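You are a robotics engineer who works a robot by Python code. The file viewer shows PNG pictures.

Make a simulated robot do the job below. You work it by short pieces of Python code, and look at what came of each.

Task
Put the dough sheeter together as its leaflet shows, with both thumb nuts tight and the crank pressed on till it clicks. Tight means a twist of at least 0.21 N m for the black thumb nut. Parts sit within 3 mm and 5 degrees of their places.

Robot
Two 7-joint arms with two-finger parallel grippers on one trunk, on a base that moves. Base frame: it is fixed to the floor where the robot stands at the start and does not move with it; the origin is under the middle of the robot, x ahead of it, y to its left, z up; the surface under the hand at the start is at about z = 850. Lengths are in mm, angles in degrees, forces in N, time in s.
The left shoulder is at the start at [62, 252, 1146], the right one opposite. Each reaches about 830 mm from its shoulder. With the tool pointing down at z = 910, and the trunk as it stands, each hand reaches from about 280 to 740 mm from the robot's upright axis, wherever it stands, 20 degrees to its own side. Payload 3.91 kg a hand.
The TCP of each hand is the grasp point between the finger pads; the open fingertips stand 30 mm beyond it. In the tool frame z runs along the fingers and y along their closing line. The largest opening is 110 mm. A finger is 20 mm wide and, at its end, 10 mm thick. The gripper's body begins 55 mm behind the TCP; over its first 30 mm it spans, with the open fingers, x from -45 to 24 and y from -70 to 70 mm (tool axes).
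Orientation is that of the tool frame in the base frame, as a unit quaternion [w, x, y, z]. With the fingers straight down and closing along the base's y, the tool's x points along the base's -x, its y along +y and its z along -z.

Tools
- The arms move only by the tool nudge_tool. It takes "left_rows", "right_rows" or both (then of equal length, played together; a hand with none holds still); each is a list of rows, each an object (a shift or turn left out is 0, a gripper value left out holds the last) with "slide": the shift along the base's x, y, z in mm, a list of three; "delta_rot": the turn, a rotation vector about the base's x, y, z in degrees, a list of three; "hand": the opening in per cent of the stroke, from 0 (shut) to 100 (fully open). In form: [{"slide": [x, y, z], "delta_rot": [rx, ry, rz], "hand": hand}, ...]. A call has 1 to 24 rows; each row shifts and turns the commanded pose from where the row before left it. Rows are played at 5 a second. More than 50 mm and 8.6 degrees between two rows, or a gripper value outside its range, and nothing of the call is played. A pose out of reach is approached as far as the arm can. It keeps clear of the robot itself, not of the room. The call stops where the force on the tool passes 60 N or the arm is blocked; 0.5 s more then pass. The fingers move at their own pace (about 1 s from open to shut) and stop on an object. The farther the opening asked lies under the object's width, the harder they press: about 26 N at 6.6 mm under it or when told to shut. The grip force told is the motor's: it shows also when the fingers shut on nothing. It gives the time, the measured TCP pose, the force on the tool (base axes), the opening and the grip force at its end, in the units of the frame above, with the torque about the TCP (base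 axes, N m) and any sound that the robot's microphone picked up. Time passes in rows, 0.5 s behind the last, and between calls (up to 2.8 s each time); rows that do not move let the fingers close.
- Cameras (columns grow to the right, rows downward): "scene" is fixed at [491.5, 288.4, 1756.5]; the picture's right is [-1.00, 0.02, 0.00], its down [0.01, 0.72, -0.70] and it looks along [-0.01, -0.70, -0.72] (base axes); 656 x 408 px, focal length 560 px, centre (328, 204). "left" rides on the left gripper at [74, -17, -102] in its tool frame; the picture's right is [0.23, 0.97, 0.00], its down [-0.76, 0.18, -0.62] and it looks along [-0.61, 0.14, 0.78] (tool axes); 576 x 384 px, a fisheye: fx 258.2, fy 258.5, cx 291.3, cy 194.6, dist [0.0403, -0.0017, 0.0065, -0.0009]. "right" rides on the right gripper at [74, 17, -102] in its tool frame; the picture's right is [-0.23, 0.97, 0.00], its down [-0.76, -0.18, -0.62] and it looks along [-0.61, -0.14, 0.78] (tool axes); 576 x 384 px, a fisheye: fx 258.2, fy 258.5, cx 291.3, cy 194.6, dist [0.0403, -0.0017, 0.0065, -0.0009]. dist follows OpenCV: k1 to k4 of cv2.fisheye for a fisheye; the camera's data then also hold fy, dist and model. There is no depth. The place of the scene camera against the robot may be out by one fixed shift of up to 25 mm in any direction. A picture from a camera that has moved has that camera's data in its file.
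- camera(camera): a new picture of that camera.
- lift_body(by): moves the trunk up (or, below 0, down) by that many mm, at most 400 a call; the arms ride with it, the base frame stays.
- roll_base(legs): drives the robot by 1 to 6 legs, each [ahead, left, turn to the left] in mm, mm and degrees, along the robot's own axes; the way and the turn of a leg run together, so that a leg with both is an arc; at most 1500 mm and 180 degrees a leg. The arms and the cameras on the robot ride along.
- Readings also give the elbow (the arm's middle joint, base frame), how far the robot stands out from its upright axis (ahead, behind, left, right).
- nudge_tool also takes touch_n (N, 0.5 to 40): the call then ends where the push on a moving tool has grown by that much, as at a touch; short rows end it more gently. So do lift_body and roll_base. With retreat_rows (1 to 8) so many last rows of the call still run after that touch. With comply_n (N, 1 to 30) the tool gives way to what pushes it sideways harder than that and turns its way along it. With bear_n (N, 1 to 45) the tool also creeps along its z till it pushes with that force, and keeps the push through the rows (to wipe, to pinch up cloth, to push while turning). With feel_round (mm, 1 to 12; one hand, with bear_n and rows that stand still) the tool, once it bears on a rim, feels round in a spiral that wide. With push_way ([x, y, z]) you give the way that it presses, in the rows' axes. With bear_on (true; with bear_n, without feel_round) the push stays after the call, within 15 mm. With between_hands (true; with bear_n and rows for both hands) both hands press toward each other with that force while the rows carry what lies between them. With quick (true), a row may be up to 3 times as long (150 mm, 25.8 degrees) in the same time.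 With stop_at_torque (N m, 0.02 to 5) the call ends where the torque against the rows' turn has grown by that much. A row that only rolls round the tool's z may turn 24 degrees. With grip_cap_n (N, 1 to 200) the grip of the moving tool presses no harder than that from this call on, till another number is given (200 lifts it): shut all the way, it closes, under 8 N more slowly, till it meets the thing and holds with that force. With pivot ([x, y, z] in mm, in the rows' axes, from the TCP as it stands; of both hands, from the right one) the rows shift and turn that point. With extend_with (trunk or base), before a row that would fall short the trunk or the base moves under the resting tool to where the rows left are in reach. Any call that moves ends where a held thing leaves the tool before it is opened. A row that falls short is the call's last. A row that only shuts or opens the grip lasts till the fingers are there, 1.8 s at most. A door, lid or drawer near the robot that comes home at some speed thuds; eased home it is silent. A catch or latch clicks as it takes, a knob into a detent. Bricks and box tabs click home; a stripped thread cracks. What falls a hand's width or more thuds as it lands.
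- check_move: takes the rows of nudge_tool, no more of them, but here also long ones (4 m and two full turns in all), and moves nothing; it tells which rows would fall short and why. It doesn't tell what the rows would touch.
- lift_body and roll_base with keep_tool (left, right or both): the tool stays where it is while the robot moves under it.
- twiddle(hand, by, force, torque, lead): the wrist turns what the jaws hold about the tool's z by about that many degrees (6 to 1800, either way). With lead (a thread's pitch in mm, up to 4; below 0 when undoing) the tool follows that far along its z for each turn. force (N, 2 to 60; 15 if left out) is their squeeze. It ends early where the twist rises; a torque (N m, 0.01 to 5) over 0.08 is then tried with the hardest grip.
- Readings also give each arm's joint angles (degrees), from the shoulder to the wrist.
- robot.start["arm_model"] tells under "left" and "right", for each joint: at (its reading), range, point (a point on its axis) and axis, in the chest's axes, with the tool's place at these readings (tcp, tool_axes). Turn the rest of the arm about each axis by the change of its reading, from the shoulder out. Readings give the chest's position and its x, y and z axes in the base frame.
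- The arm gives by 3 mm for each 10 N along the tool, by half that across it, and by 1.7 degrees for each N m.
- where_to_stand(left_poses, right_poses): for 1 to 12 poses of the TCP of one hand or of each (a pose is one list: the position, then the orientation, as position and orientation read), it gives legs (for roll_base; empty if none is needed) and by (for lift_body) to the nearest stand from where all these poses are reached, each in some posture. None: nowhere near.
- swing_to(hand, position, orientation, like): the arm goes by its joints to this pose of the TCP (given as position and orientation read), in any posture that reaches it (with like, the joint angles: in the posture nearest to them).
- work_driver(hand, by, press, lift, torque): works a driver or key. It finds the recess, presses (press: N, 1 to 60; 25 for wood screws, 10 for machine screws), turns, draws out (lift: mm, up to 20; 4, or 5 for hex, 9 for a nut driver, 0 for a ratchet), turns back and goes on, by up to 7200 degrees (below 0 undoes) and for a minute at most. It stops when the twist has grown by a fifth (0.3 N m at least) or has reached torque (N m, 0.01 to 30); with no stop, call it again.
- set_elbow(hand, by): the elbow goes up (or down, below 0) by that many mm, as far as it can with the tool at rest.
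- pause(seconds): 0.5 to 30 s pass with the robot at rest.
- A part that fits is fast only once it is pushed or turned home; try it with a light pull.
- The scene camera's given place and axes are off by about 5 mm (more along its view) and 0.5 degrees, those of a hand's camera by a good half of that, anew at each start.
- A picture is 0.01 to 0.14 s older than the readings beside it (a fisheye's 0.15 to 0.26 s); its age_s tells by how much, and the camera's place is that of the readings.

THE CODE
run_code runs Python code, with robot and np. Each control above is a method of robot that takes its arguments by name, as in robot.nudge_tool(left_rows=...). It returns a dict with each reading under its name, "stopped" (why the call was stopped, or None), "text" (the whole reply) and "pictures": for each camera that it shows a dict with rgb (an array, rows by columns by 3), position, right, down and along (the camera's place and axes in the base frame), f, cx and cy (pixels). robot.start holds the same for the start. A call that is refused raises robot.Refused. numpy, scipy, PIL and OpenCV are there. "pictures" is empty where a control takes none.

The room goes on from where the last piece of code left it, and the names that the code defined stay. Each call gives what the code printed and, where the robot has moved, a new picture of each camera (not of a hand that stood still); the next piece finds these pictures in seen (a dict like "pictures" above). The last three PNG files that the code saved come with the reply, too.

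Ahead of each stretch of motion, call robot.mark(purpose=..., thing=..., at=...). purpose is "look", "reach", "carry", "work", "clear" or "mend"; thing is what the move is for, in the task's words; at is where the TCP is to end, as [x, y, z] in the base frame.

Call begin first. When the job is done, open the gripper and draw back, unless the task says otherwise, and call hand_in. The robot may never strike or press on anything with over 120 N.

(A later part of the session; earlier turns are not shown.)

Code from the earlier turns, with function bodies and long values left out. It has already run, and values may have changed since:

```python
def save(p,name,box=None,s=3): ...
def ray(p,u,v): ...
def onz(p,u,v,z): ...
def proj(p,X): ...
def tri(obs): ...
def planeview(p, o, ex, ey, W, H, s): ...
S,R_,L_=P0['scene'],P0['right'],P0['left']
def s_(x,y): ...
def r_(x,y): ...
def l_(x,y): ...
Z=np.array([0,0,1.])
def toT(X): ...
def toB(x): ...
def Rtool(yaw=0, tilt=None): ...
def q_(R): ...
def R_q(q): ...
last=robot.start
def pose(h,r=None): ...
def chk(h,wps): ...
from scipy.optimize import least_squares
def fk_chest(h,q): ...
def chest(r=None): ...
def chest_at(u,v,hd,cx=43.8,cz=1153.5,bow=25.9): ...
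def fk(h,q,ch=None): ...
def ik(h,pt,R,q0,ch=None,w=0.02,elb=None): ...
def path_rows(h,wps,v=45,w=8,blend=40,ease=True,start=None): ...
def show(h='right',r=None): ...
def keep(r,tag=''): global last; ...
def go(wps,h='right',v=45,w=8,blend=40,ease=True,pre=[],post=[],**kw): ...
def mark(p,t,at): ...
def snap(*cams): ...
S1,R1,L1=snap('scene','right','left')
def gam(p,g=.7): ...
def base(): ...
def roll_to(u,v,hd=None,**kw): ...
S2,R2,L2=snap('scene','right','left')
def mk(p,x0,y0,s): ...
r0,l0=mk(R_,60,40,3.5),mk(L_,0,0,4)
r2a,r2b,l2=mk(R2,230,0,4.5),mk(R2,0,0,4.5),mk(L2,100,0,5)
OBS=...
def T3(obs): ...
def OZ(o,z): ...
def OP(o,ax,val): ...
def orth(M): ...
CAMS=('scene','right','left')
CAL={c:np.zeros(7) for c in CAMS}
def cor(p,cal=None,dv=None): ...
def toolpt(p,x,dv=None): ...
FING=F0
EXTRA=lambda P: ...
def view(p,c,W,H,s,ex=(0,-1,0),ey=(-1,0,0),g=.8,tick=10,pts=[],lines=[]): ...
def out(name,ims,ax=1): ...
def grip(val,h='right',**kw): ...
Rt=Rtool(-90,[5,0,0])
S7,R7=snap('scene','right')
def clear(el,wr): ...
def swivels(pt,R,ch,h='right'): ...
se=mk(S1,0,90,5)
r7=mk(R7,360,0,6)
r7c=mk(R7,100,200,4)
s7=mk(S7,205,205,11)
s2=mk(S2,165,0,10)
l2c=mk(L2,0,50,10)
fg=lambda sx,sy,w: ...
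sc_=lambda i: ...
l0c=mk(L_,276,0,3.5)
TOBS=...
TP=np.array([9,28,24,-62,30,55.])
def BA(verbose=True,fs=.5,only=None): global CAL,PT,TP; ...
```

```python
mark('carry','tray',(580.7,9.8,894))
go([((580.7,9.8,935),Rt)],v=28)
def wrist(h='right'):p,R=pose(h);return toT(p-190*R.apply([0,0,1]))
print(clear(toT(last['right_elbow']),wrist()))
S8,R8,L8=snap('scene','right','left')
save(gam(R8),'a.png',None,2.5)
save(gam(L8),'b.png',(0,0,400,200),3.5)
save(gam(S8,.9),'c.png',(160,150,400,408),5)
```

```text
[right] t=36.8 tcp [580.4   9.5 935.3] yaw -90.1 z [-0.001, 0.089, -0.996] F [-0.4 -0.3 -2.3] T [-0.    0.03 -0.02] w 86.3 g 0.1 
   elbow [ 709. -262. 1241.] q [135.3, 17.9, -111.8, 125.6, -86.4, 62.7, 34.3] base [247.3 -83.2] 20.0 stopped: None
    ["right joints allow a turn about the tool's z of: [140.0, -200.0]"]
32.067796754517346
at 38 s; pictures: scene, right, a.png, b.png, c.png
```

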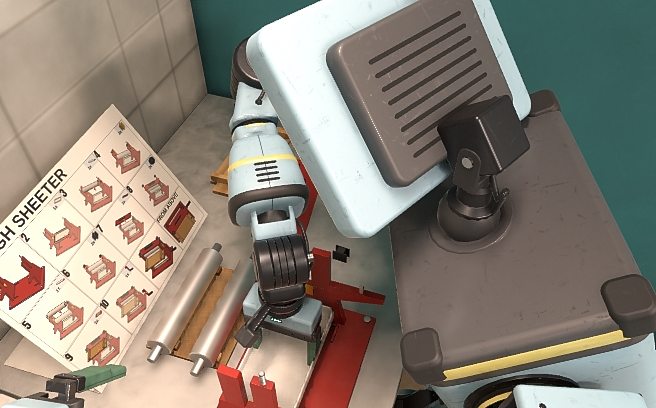

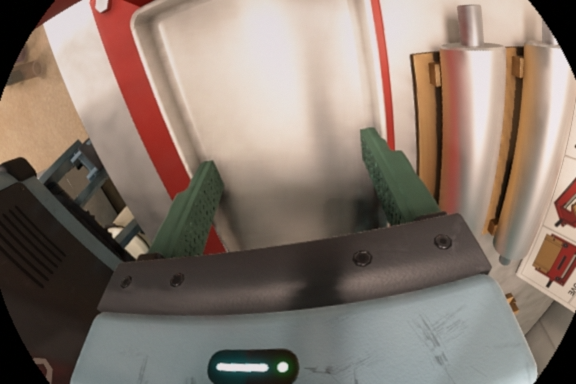

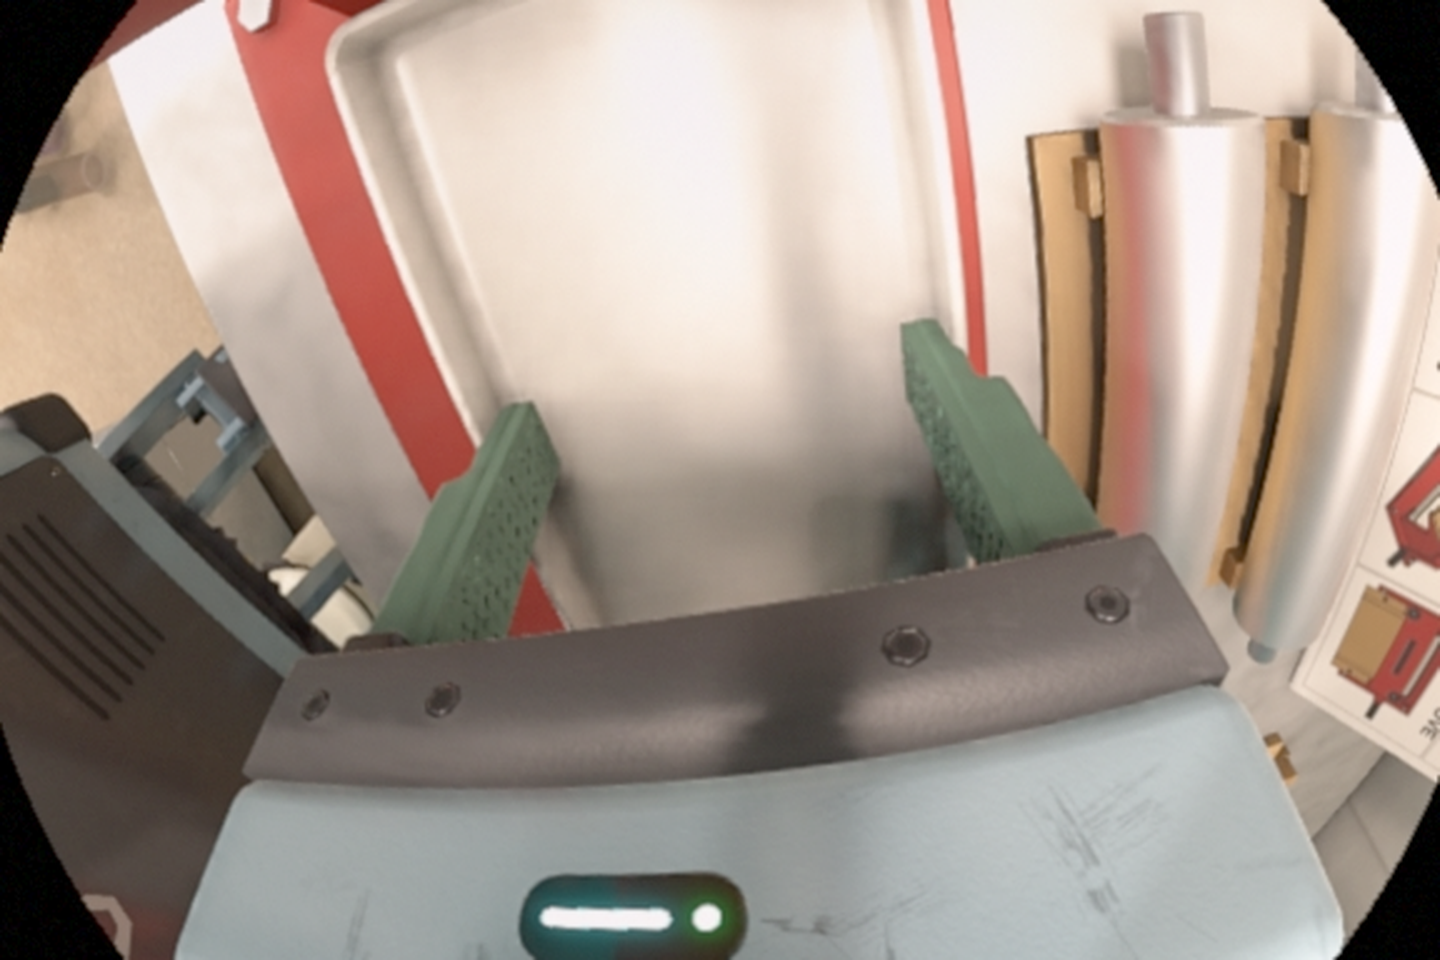

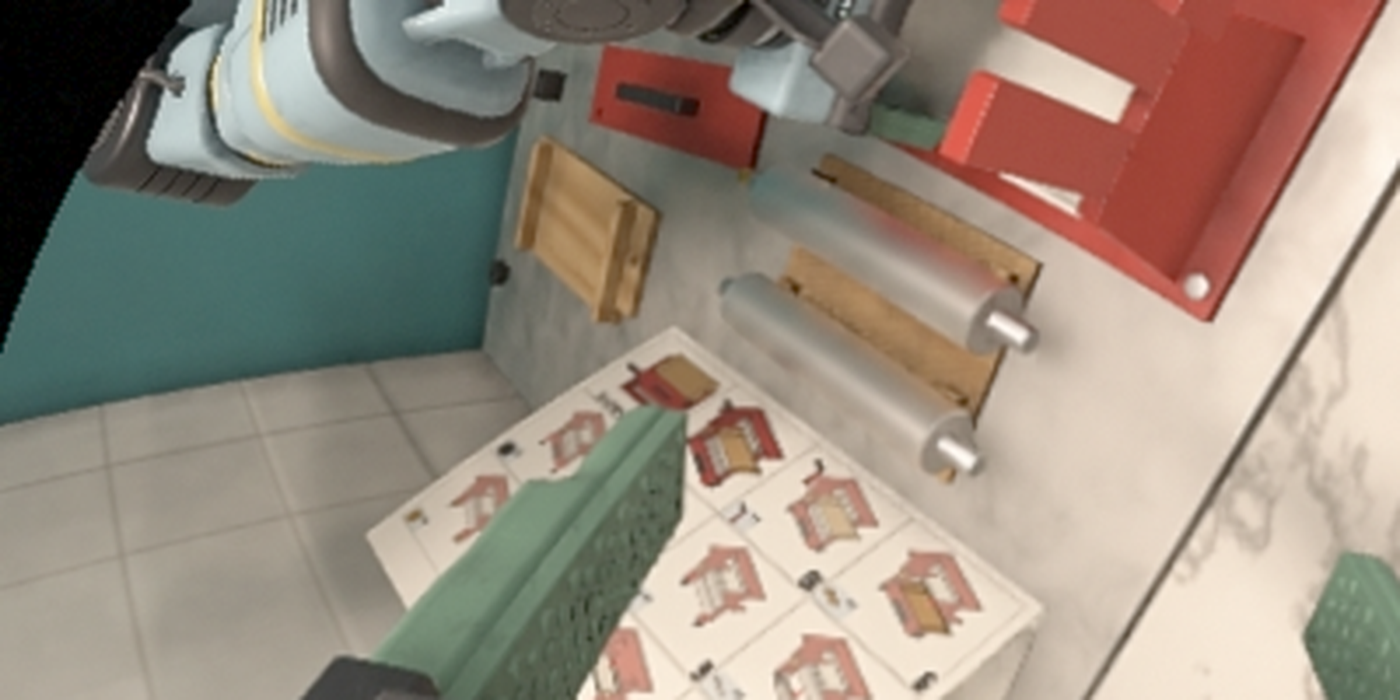

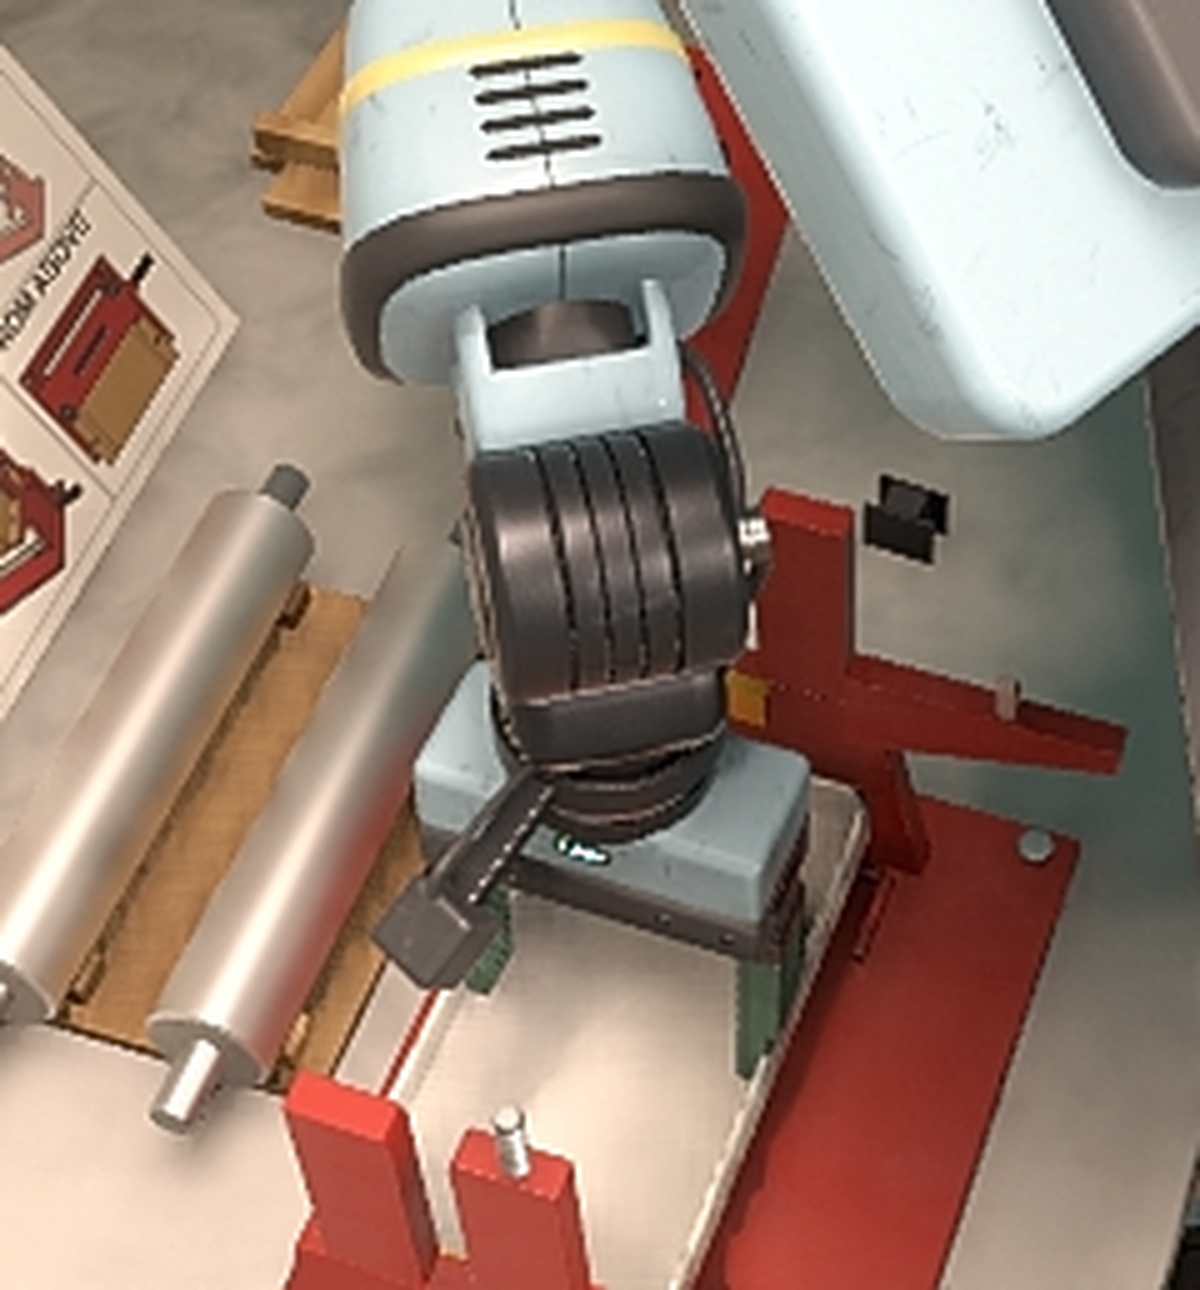

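```python
keep(robot.set_elbow(hand='right',by=65));show()
print(clear(toT(last['right_elbow'])-[0,0,25],wrist()-[0,0,42]))
if clear(toT(last['right_elbow'])-[0,0,25],wrist()-[0,0,42])>10:
    go([((580.7,9.8,915),Rt),((580.7,9.8,890),Rt)],v=4,touch_n=4)
S9,R9=snap('scene','right')
out('a.png',[view(p,(580,14,862),260,150,4.5) for p in (R9,S9)],0)
```

```text
[right] t=41.6 tcp [580.3   8.9 935.2] yaw -90.1 z [-0.002, 0.087, -0.996] F [-1.   0.6 -2. ] T [-0.02 -0.04  0.02] w 86.3 g 0.1 
   elbow [ 675. -236. 1309.] q [148.3, 11.1, -124.0, 125.6, -78.3, 47.3, 31.8] base [247.3 -83.2] 20.0 stopped: None
14.900879701782443
[right] t=45.0 tcp [581.2  11.  903.8] yaw -90.1 z [0.002, 0.089, -0.996] F [0.8 0.6 1.7] T [-0.09 -0.23  0.05] w 86.3 g 0.0 
   elbow [ 680. -216. 1292.] q [145.9, 8.3, -127.5, 124.5, -83.4, 44.0, 35.1] base [247.3 -83.2] 20.0 stopped: stopped in row 11 (right hand): the force on the tool changed by as much as was asked; the commanded pose now lies on the row's line, as far along as the tool got
    ["right joints allow a turn about the tool's z of: [160.0, -200.0]", "stopped in row 11 (right hand): the force on the tool changed by as much as was asked; the commanded pose now lies on the row's line, as far along as the tool got"]
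at 46 s; pictures: scene, right, a.png
```

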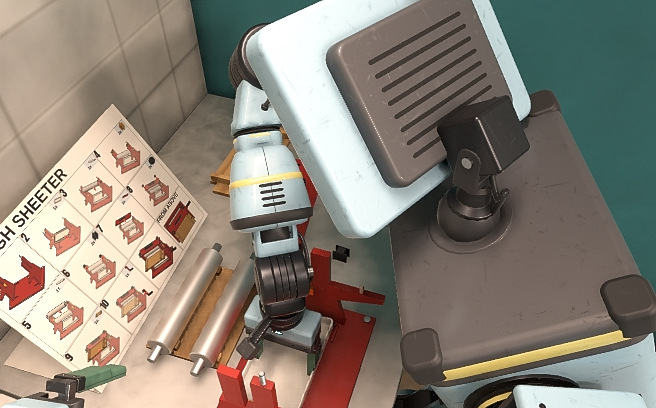

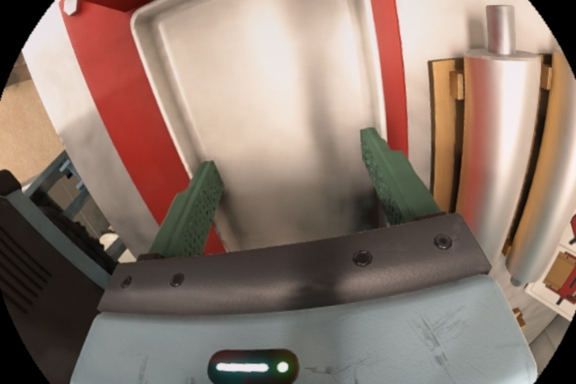

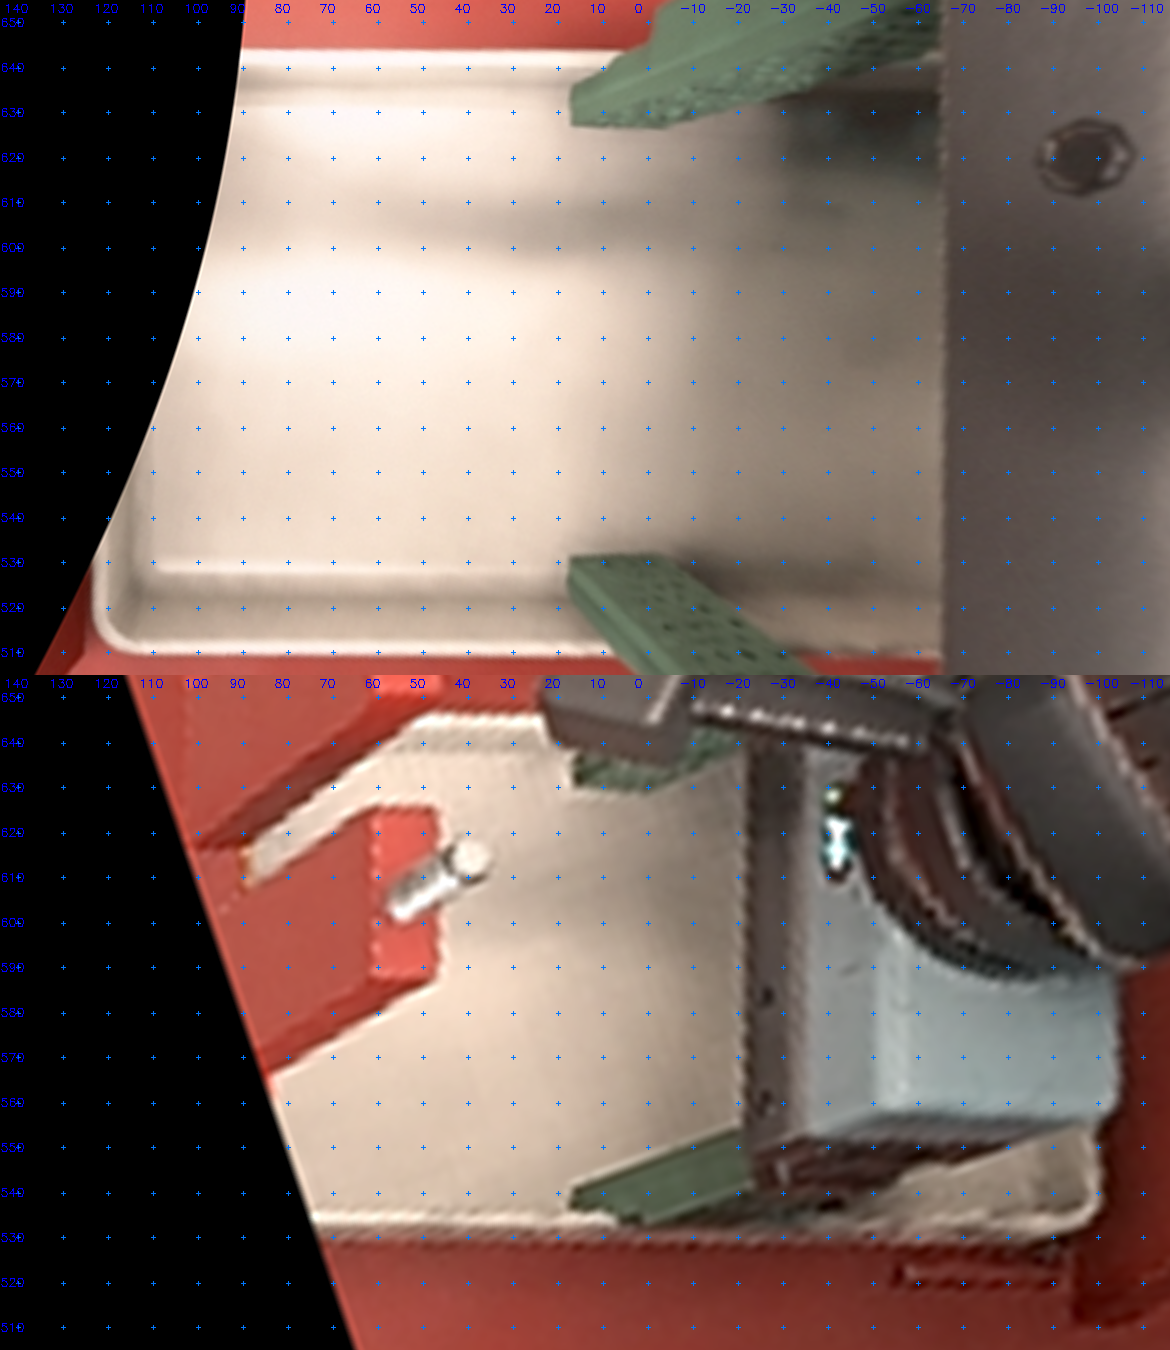

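```python
def rel(d,n=1,rot=(0,0,0),hand=None):
    r={'slide':[float(a) for a in toB(d)/n],'delta_rot':[float(a) for a in toB(rot)/n]}
    if hand is not None:r['hand']=hand
    return [dict(r) for _ in range(n)]
def run(rows,h='right',**kw):
    keep(robot.nudge_tool(**{h+'_rows':rows},**kw));show(h);return last
def here(h='right'):return toT(last[h+'_position'])
run(rel((-1.5,-.3,1))+rel((0,0,-14),6),touch_n=4)
S9,R9=snap('scene','right')
out('a.png',[view(p,(580,14,866),260,150,4.5) for p in (R9,S9)],0)
```

```text
[right] t=49.9 tcp [579.6  10.4 896.5] yaw -89.8 z [0.003, 0.088, -0.996] F [ 0.4 -1.1  0.3] T [ 0.03 -0.02  0.01] w 86.3 g 0.2 
   elbow [ 680. -212. 1288.] q [145.2, 7.7, -127.9, 124.7, -84.9, 43.6, 36.3] base [247.3 -83.2] 20.0 stopped: stopped in row 6 (right hand): the force on the tool changed by as much as was asked; the commanded pose now lies on the row's line, as far along as the tool got
    ["right joints allow a turn about the tool's z of: [150.0, -200.0]", "stopped in row 6 (right hand): the force on the tool changed by as much as was asked; the commanded pose now lies on the row's line, as far along as the tool got"]
at 51 s; pictures: scene, right, a.png
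```

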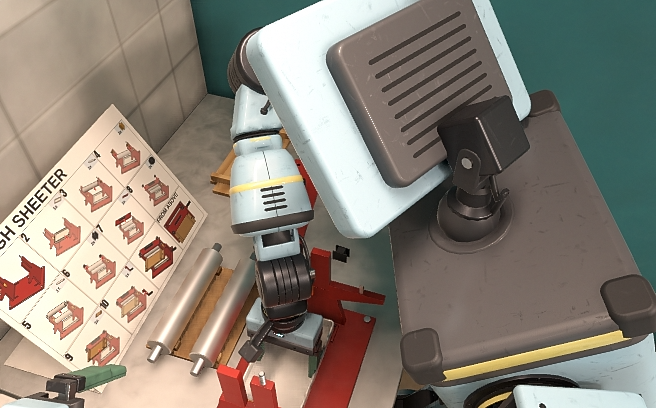

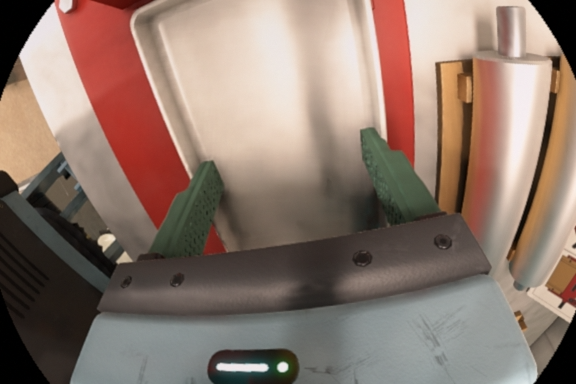

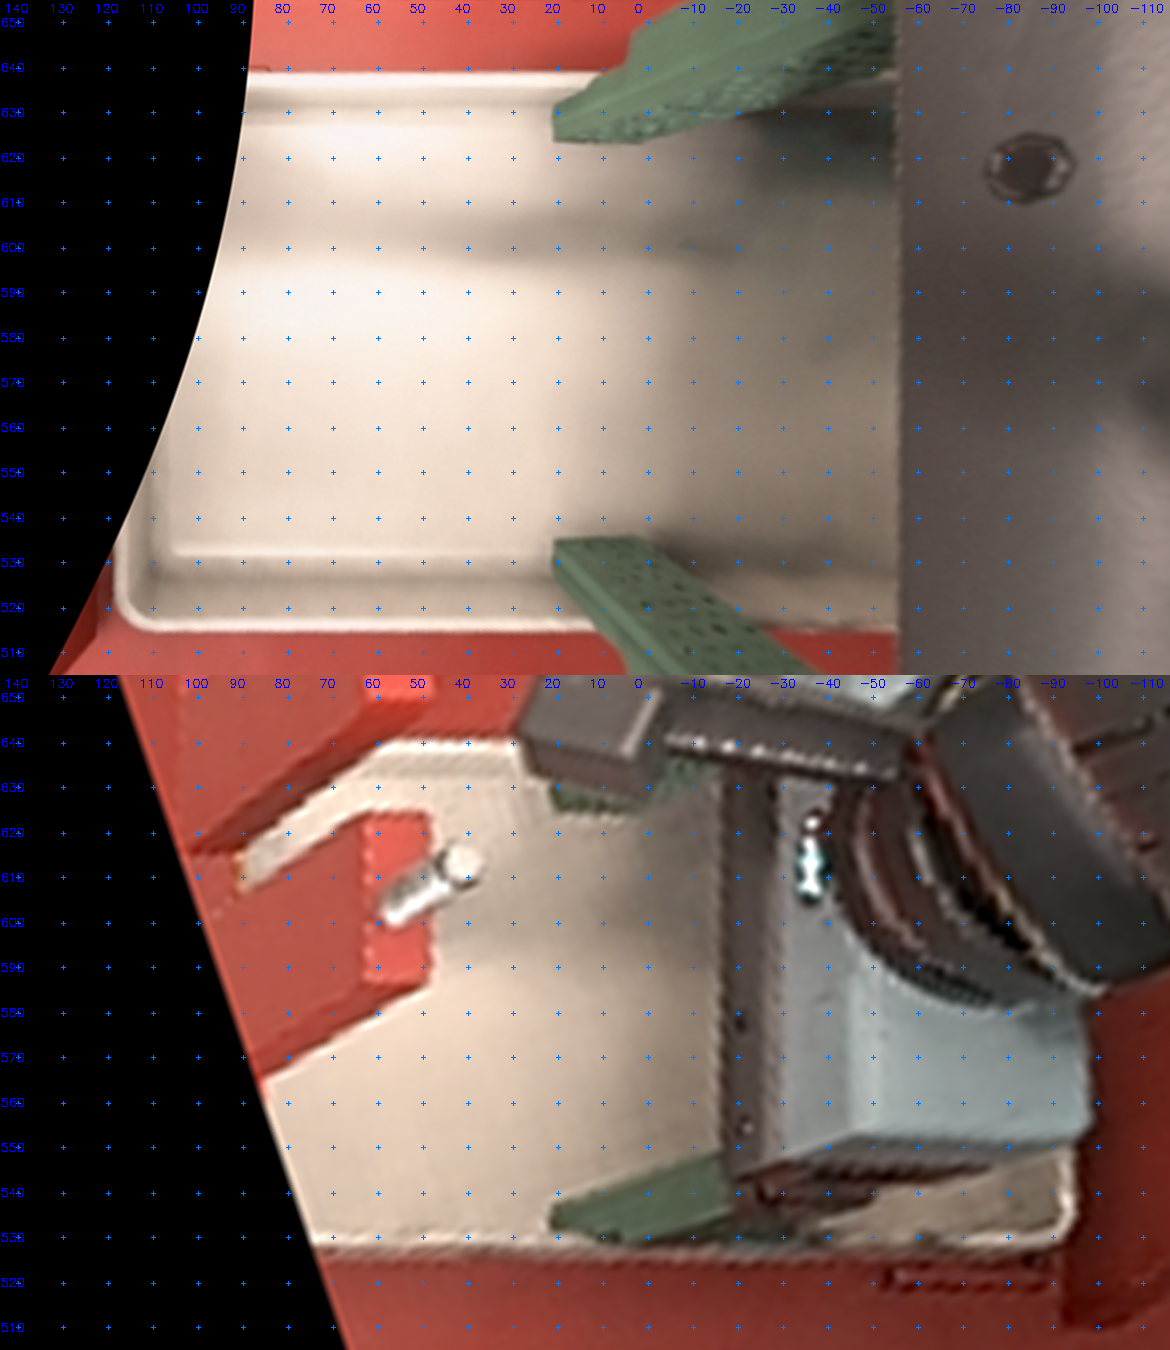

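```python
out('a.png',[view(p,(755,-55,883),340,150,4) for p in (R8,R7)],0)
out('b.png',[view(p,(755,-55,883),340,150,4) for p in (S1,R_)],0)
out('c.png',[view(p,(581,-96,1000),110,160,4.5,ex=(-1,0,0),ey=(0,0,-1)) for p in (S1,L1,L2)],1)
```

```text
at 51 s; pictures: a.png, b.png, c.png
```

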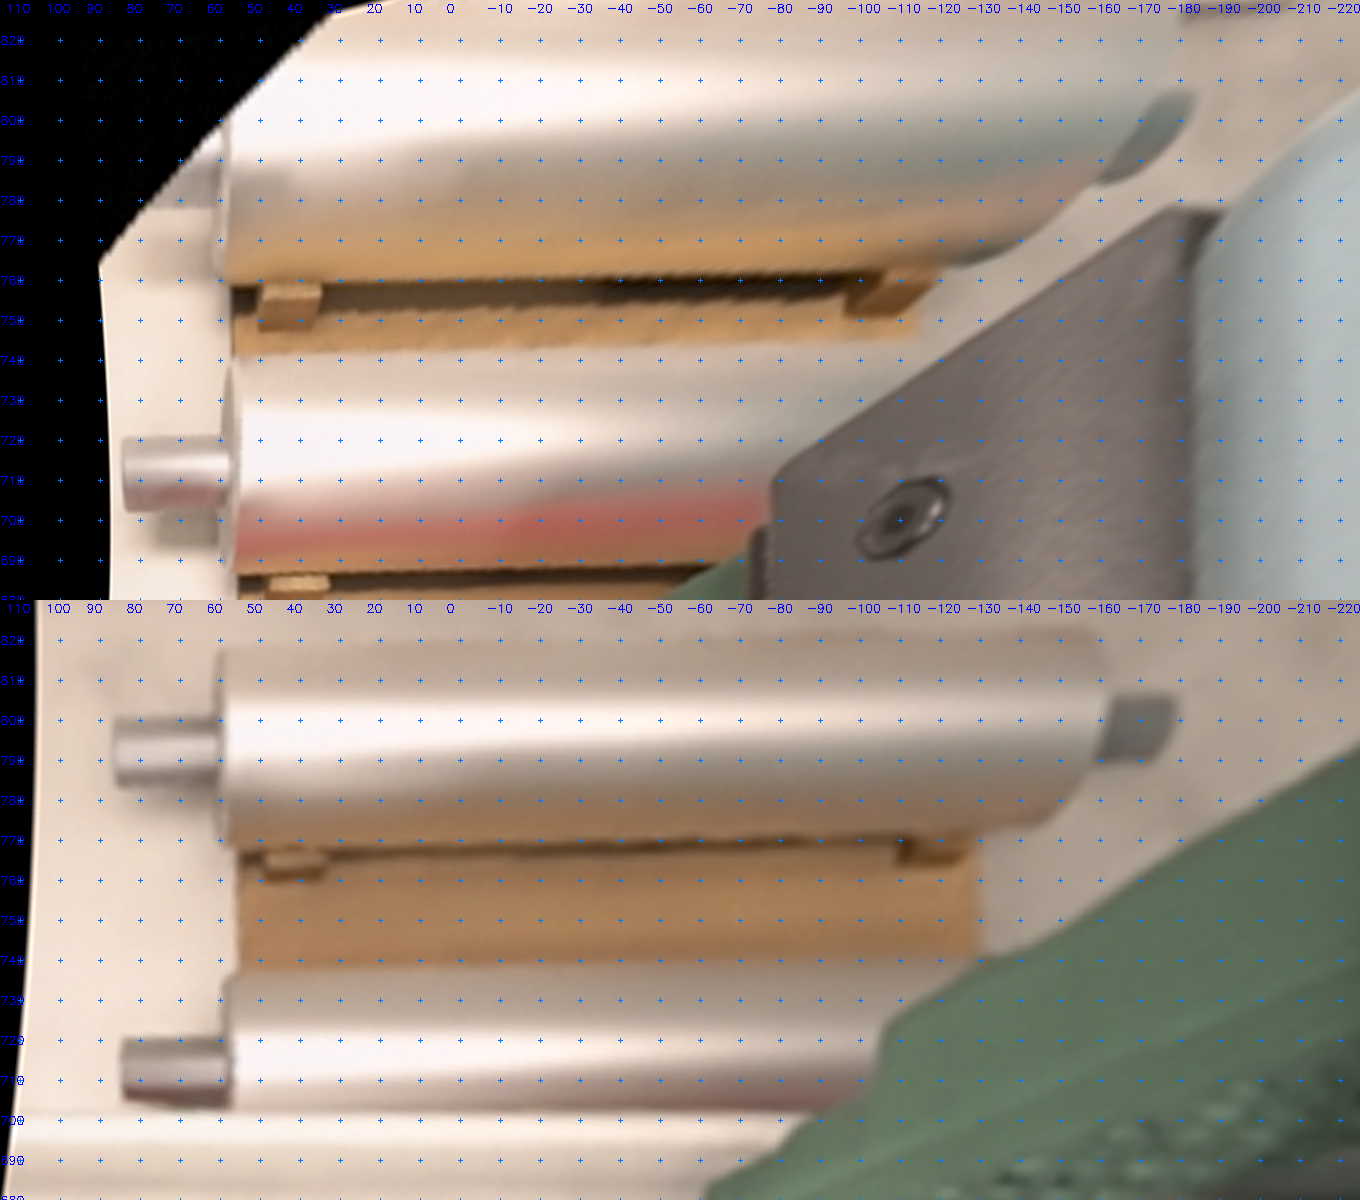

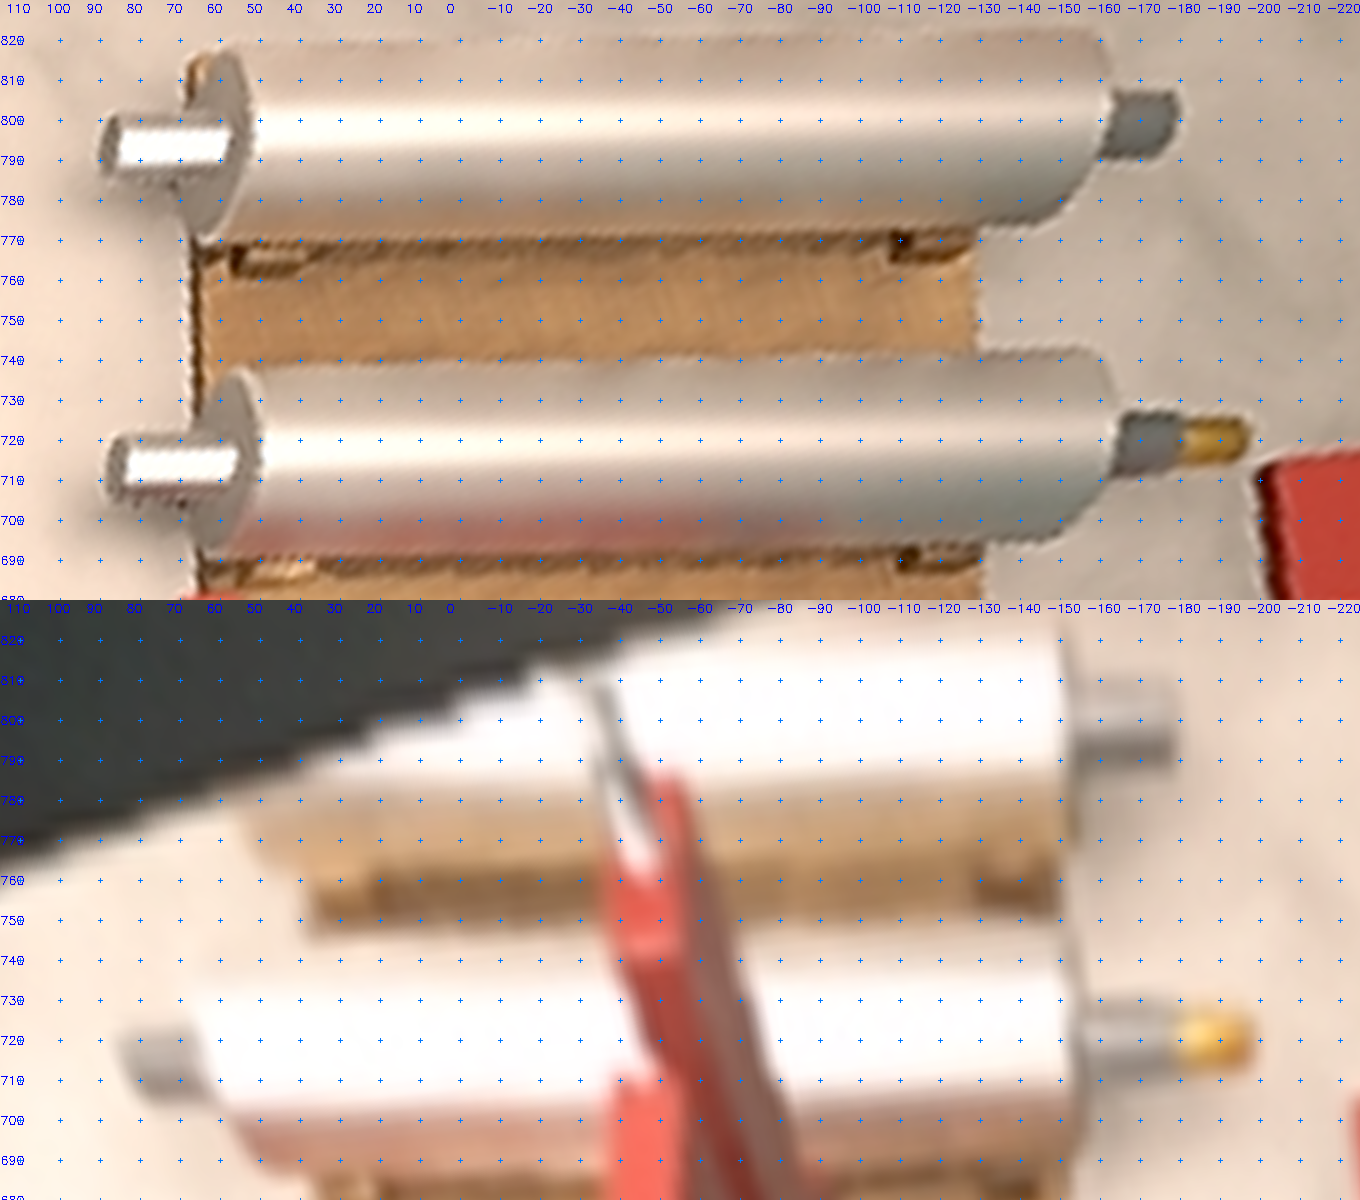

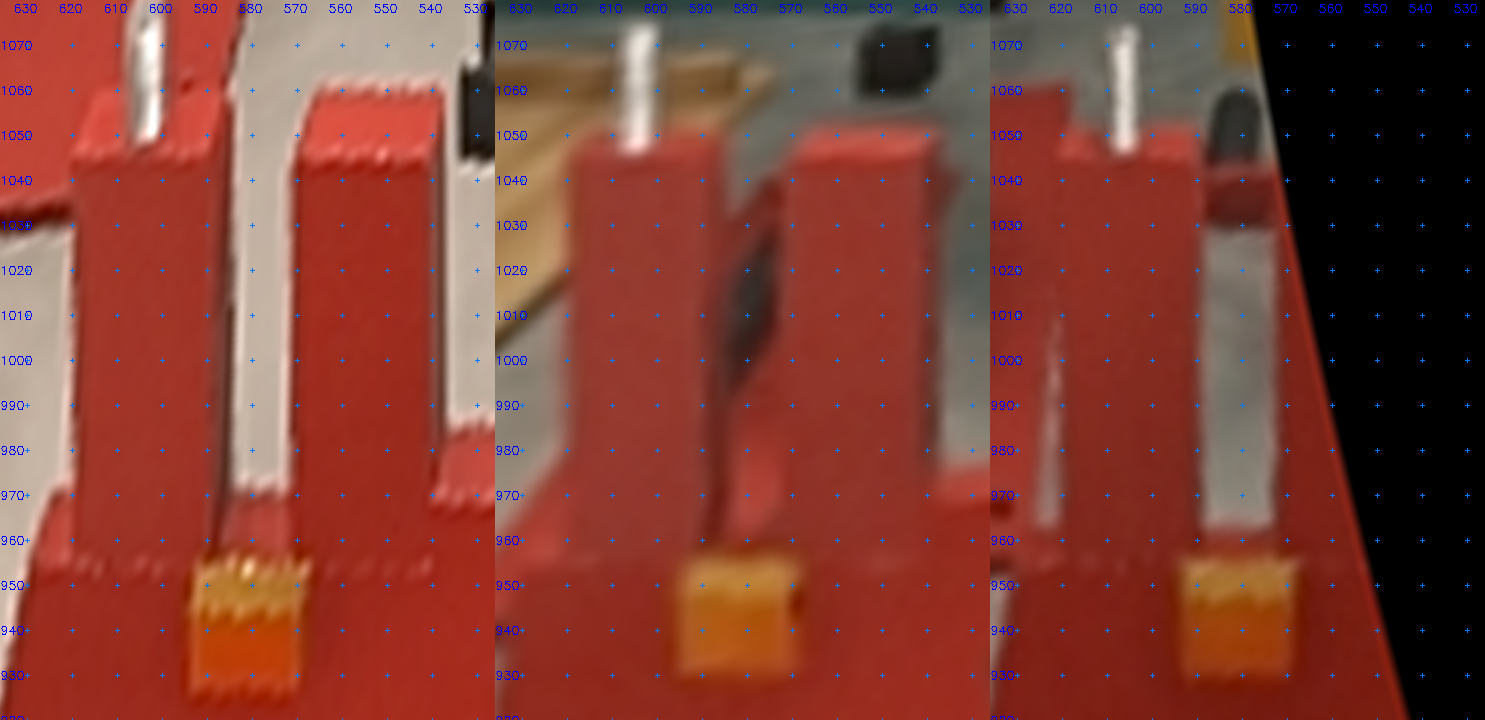

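```python
mark('clear','tray',(585,10,965))
grip(57)
g=np.array([715.8,-47.9,894.5]);Rg=Rtool(-88.5)
mark('reach','drive roller',g)
go([((582,10,972),None),((g[0],g[1],972),Rg),(g,Rg)],v=30,blend=40)
S10,R10=snap('scene','right')
print(clear(toT(last['right_elbow']),wrist()))
out('a.png',view(R10,(716,-40,882.3),180,120,7))
save(gam(S10,.9),'c.png',(160,150,400,408),5)
```

```text
[right] t=52.6 tcp [579.7  10.5 896.5] yaw -89.8 z [0.003, 0.088, -0.996] F [ 0.3  0.9 -0.9] T [ 0.   -0.01  0.02] w 63.1 g 0.0 
   elbow [ 680. -212. 1288.] q [145.2, 7.7, -127.9, 124.7, -84.9, 43.6, 36.3] base [247.3 -83.2] 20.0 stopped: None
    ['left_mean force: [0.06, -0.14, -0.11]', 'right_mean force: [0.16, 0.26, 0.08]', "right joints allow a turn about the tool's z of: [150.0, -200.0]"]
[right] t=55.5 tcp [715.9 -48.7 894.3] yaw -88.8 z [-0.001, -0.002, -1.0] F [ 0.4 -0.7  0.1] T [-0.01 -0.01  0.02] w 63.1 g 0.0 
   elbow [ 712. -315. 1240.] q [137.8, 26.3, -127.0, 111.0, -79.6, 58.8, 4.2] base [247.3 -83.2] 20.0 stopped: None
    ["right joints allow a turn about the tool's z of: [170.0, -170.0]"]
56.778225426636354
at 55 s; pictures: scene, right, a.png, c.png
```

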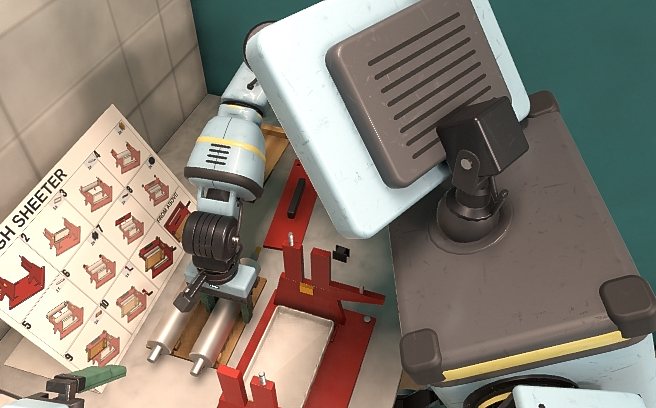

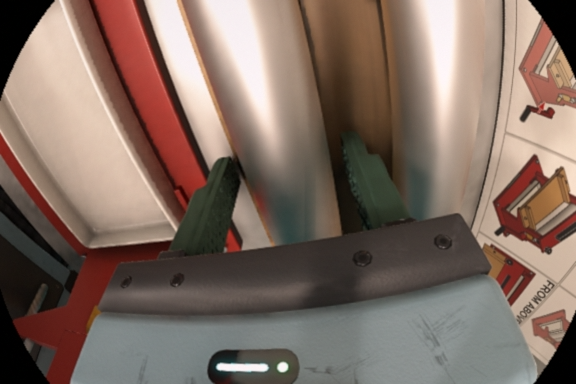

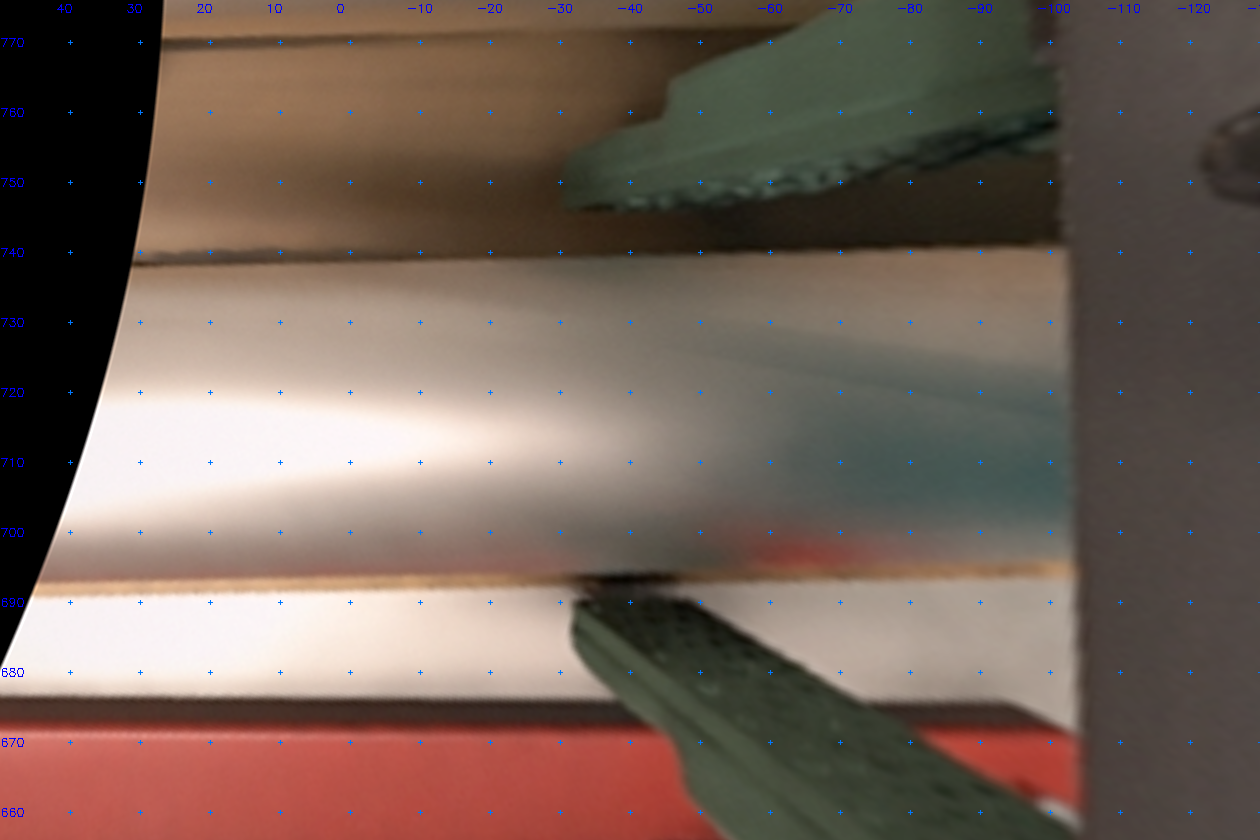

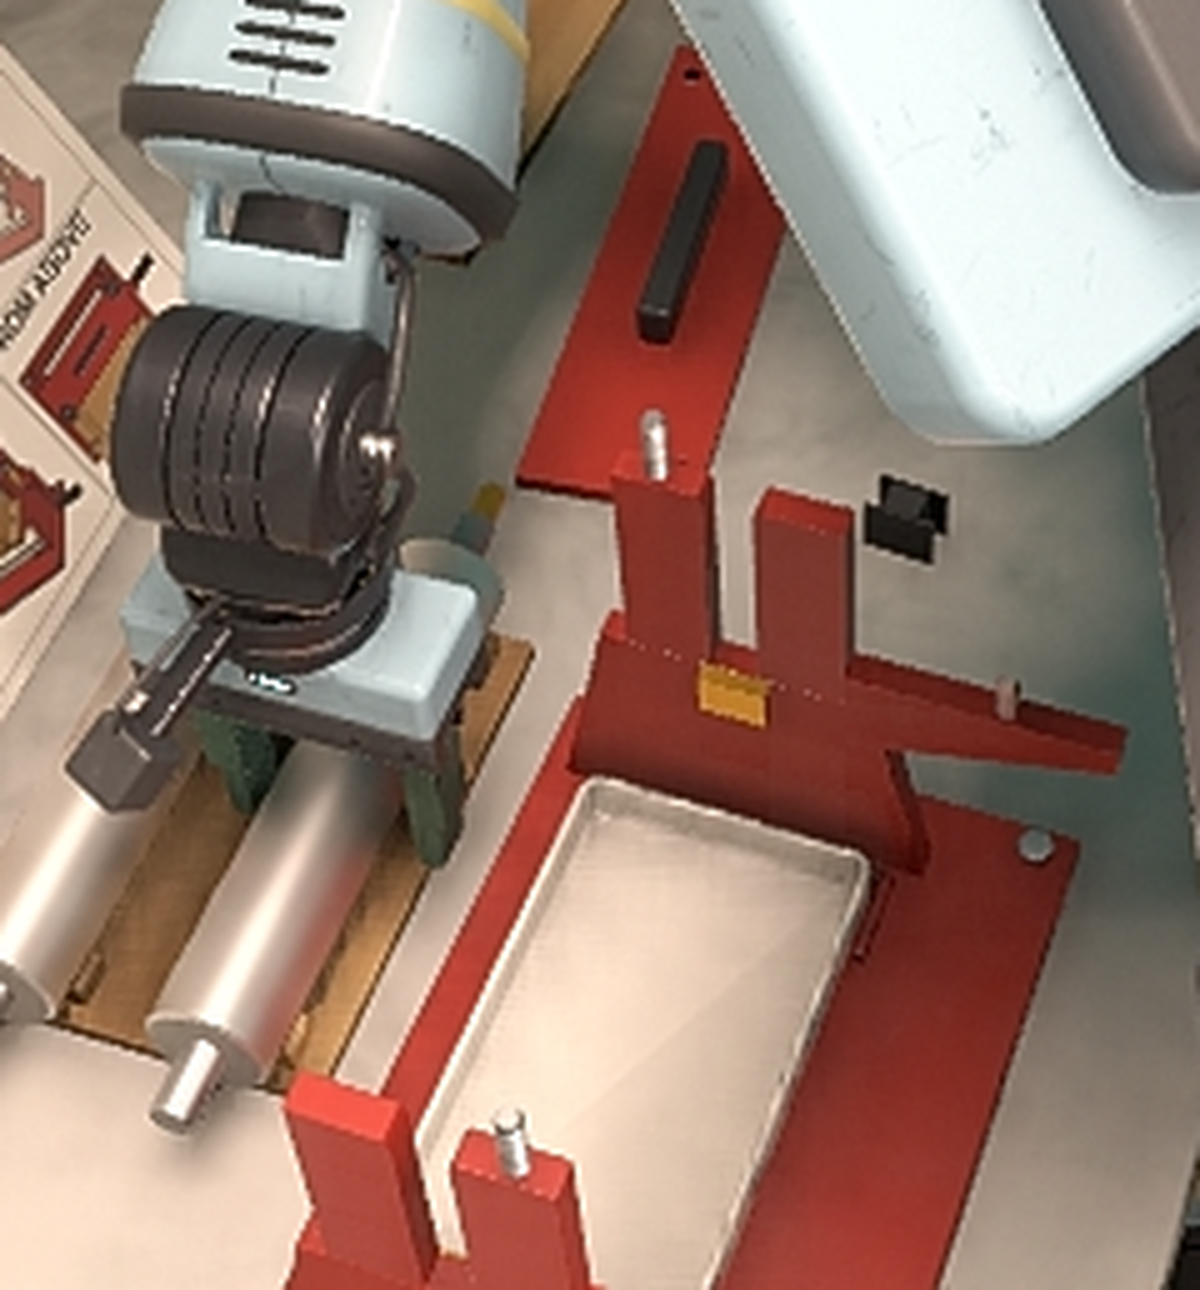

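```python
run(rel((1.0,.6,0),1,rot=(0,0,.2),hand=0)+[{},{},{}])
Gp=here();GR=pose('right')[1];R11=snap('right')
mark('carry','drive roller',(580.3,14,974.5))
run(rel((0,0,5))+rel((0,0,20),2)+[{},{}])
S12,R12,L12=snap('scene','right','left')
out('a.png',[gam(R11),gam(R12)],1)
save(gam(S12,.9),'b.png',(130,200,330,408),5)
save(gam(L12,.9),'c.png',(150,0,330,160),7)
```

```text
[right] t=56.4 tcp [716.1 -47.5 895.2] yaw -88.6 z [0.003, 0.001, -1.0] F [ 1.6 -2.   1.5] T [0.07 0.01 0.03] w 44.9 g 25.7 
   elbow [ 712. -315. 1239.] q [137.7, 26.3, -126.9, 110.8, -79.6, 58.9, 3.8] base [247.3 -83.2] 20.0 stopped: None
    ['left_mean force: [0.1, -0.01, 0.33]', 'right_mean force: [0.3, -2.59, 0.46]', "right joints allow a turn about the tool's z of: [170.0, -170.0]"]
[right] t=57.5 tcp [716.8 -47.3 920.2] yaw -88.6 z [0.002, -0.001, -1.0] F [-0.2  0.7 -9.5] T [-0.01  0.01  0.  ] w 44.9 g 26.1 
   elbow [ 707. -321. 1254.] q [140.1, 27.2, -125.0, 111.4, -76.9, 61.5, 2.7] base [247.3 -83.2] 20.0 stopped: None
    ['left_mean force: [0.33, -0.13, -0.33]', 'right_mean force: [0.06, 0.16, -8.64]', "right joints allow a turn about the tool's z of: [180.0, -170.0]"]
at 58 s; pictures: scene, right, a.png, b.png, c.png
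```

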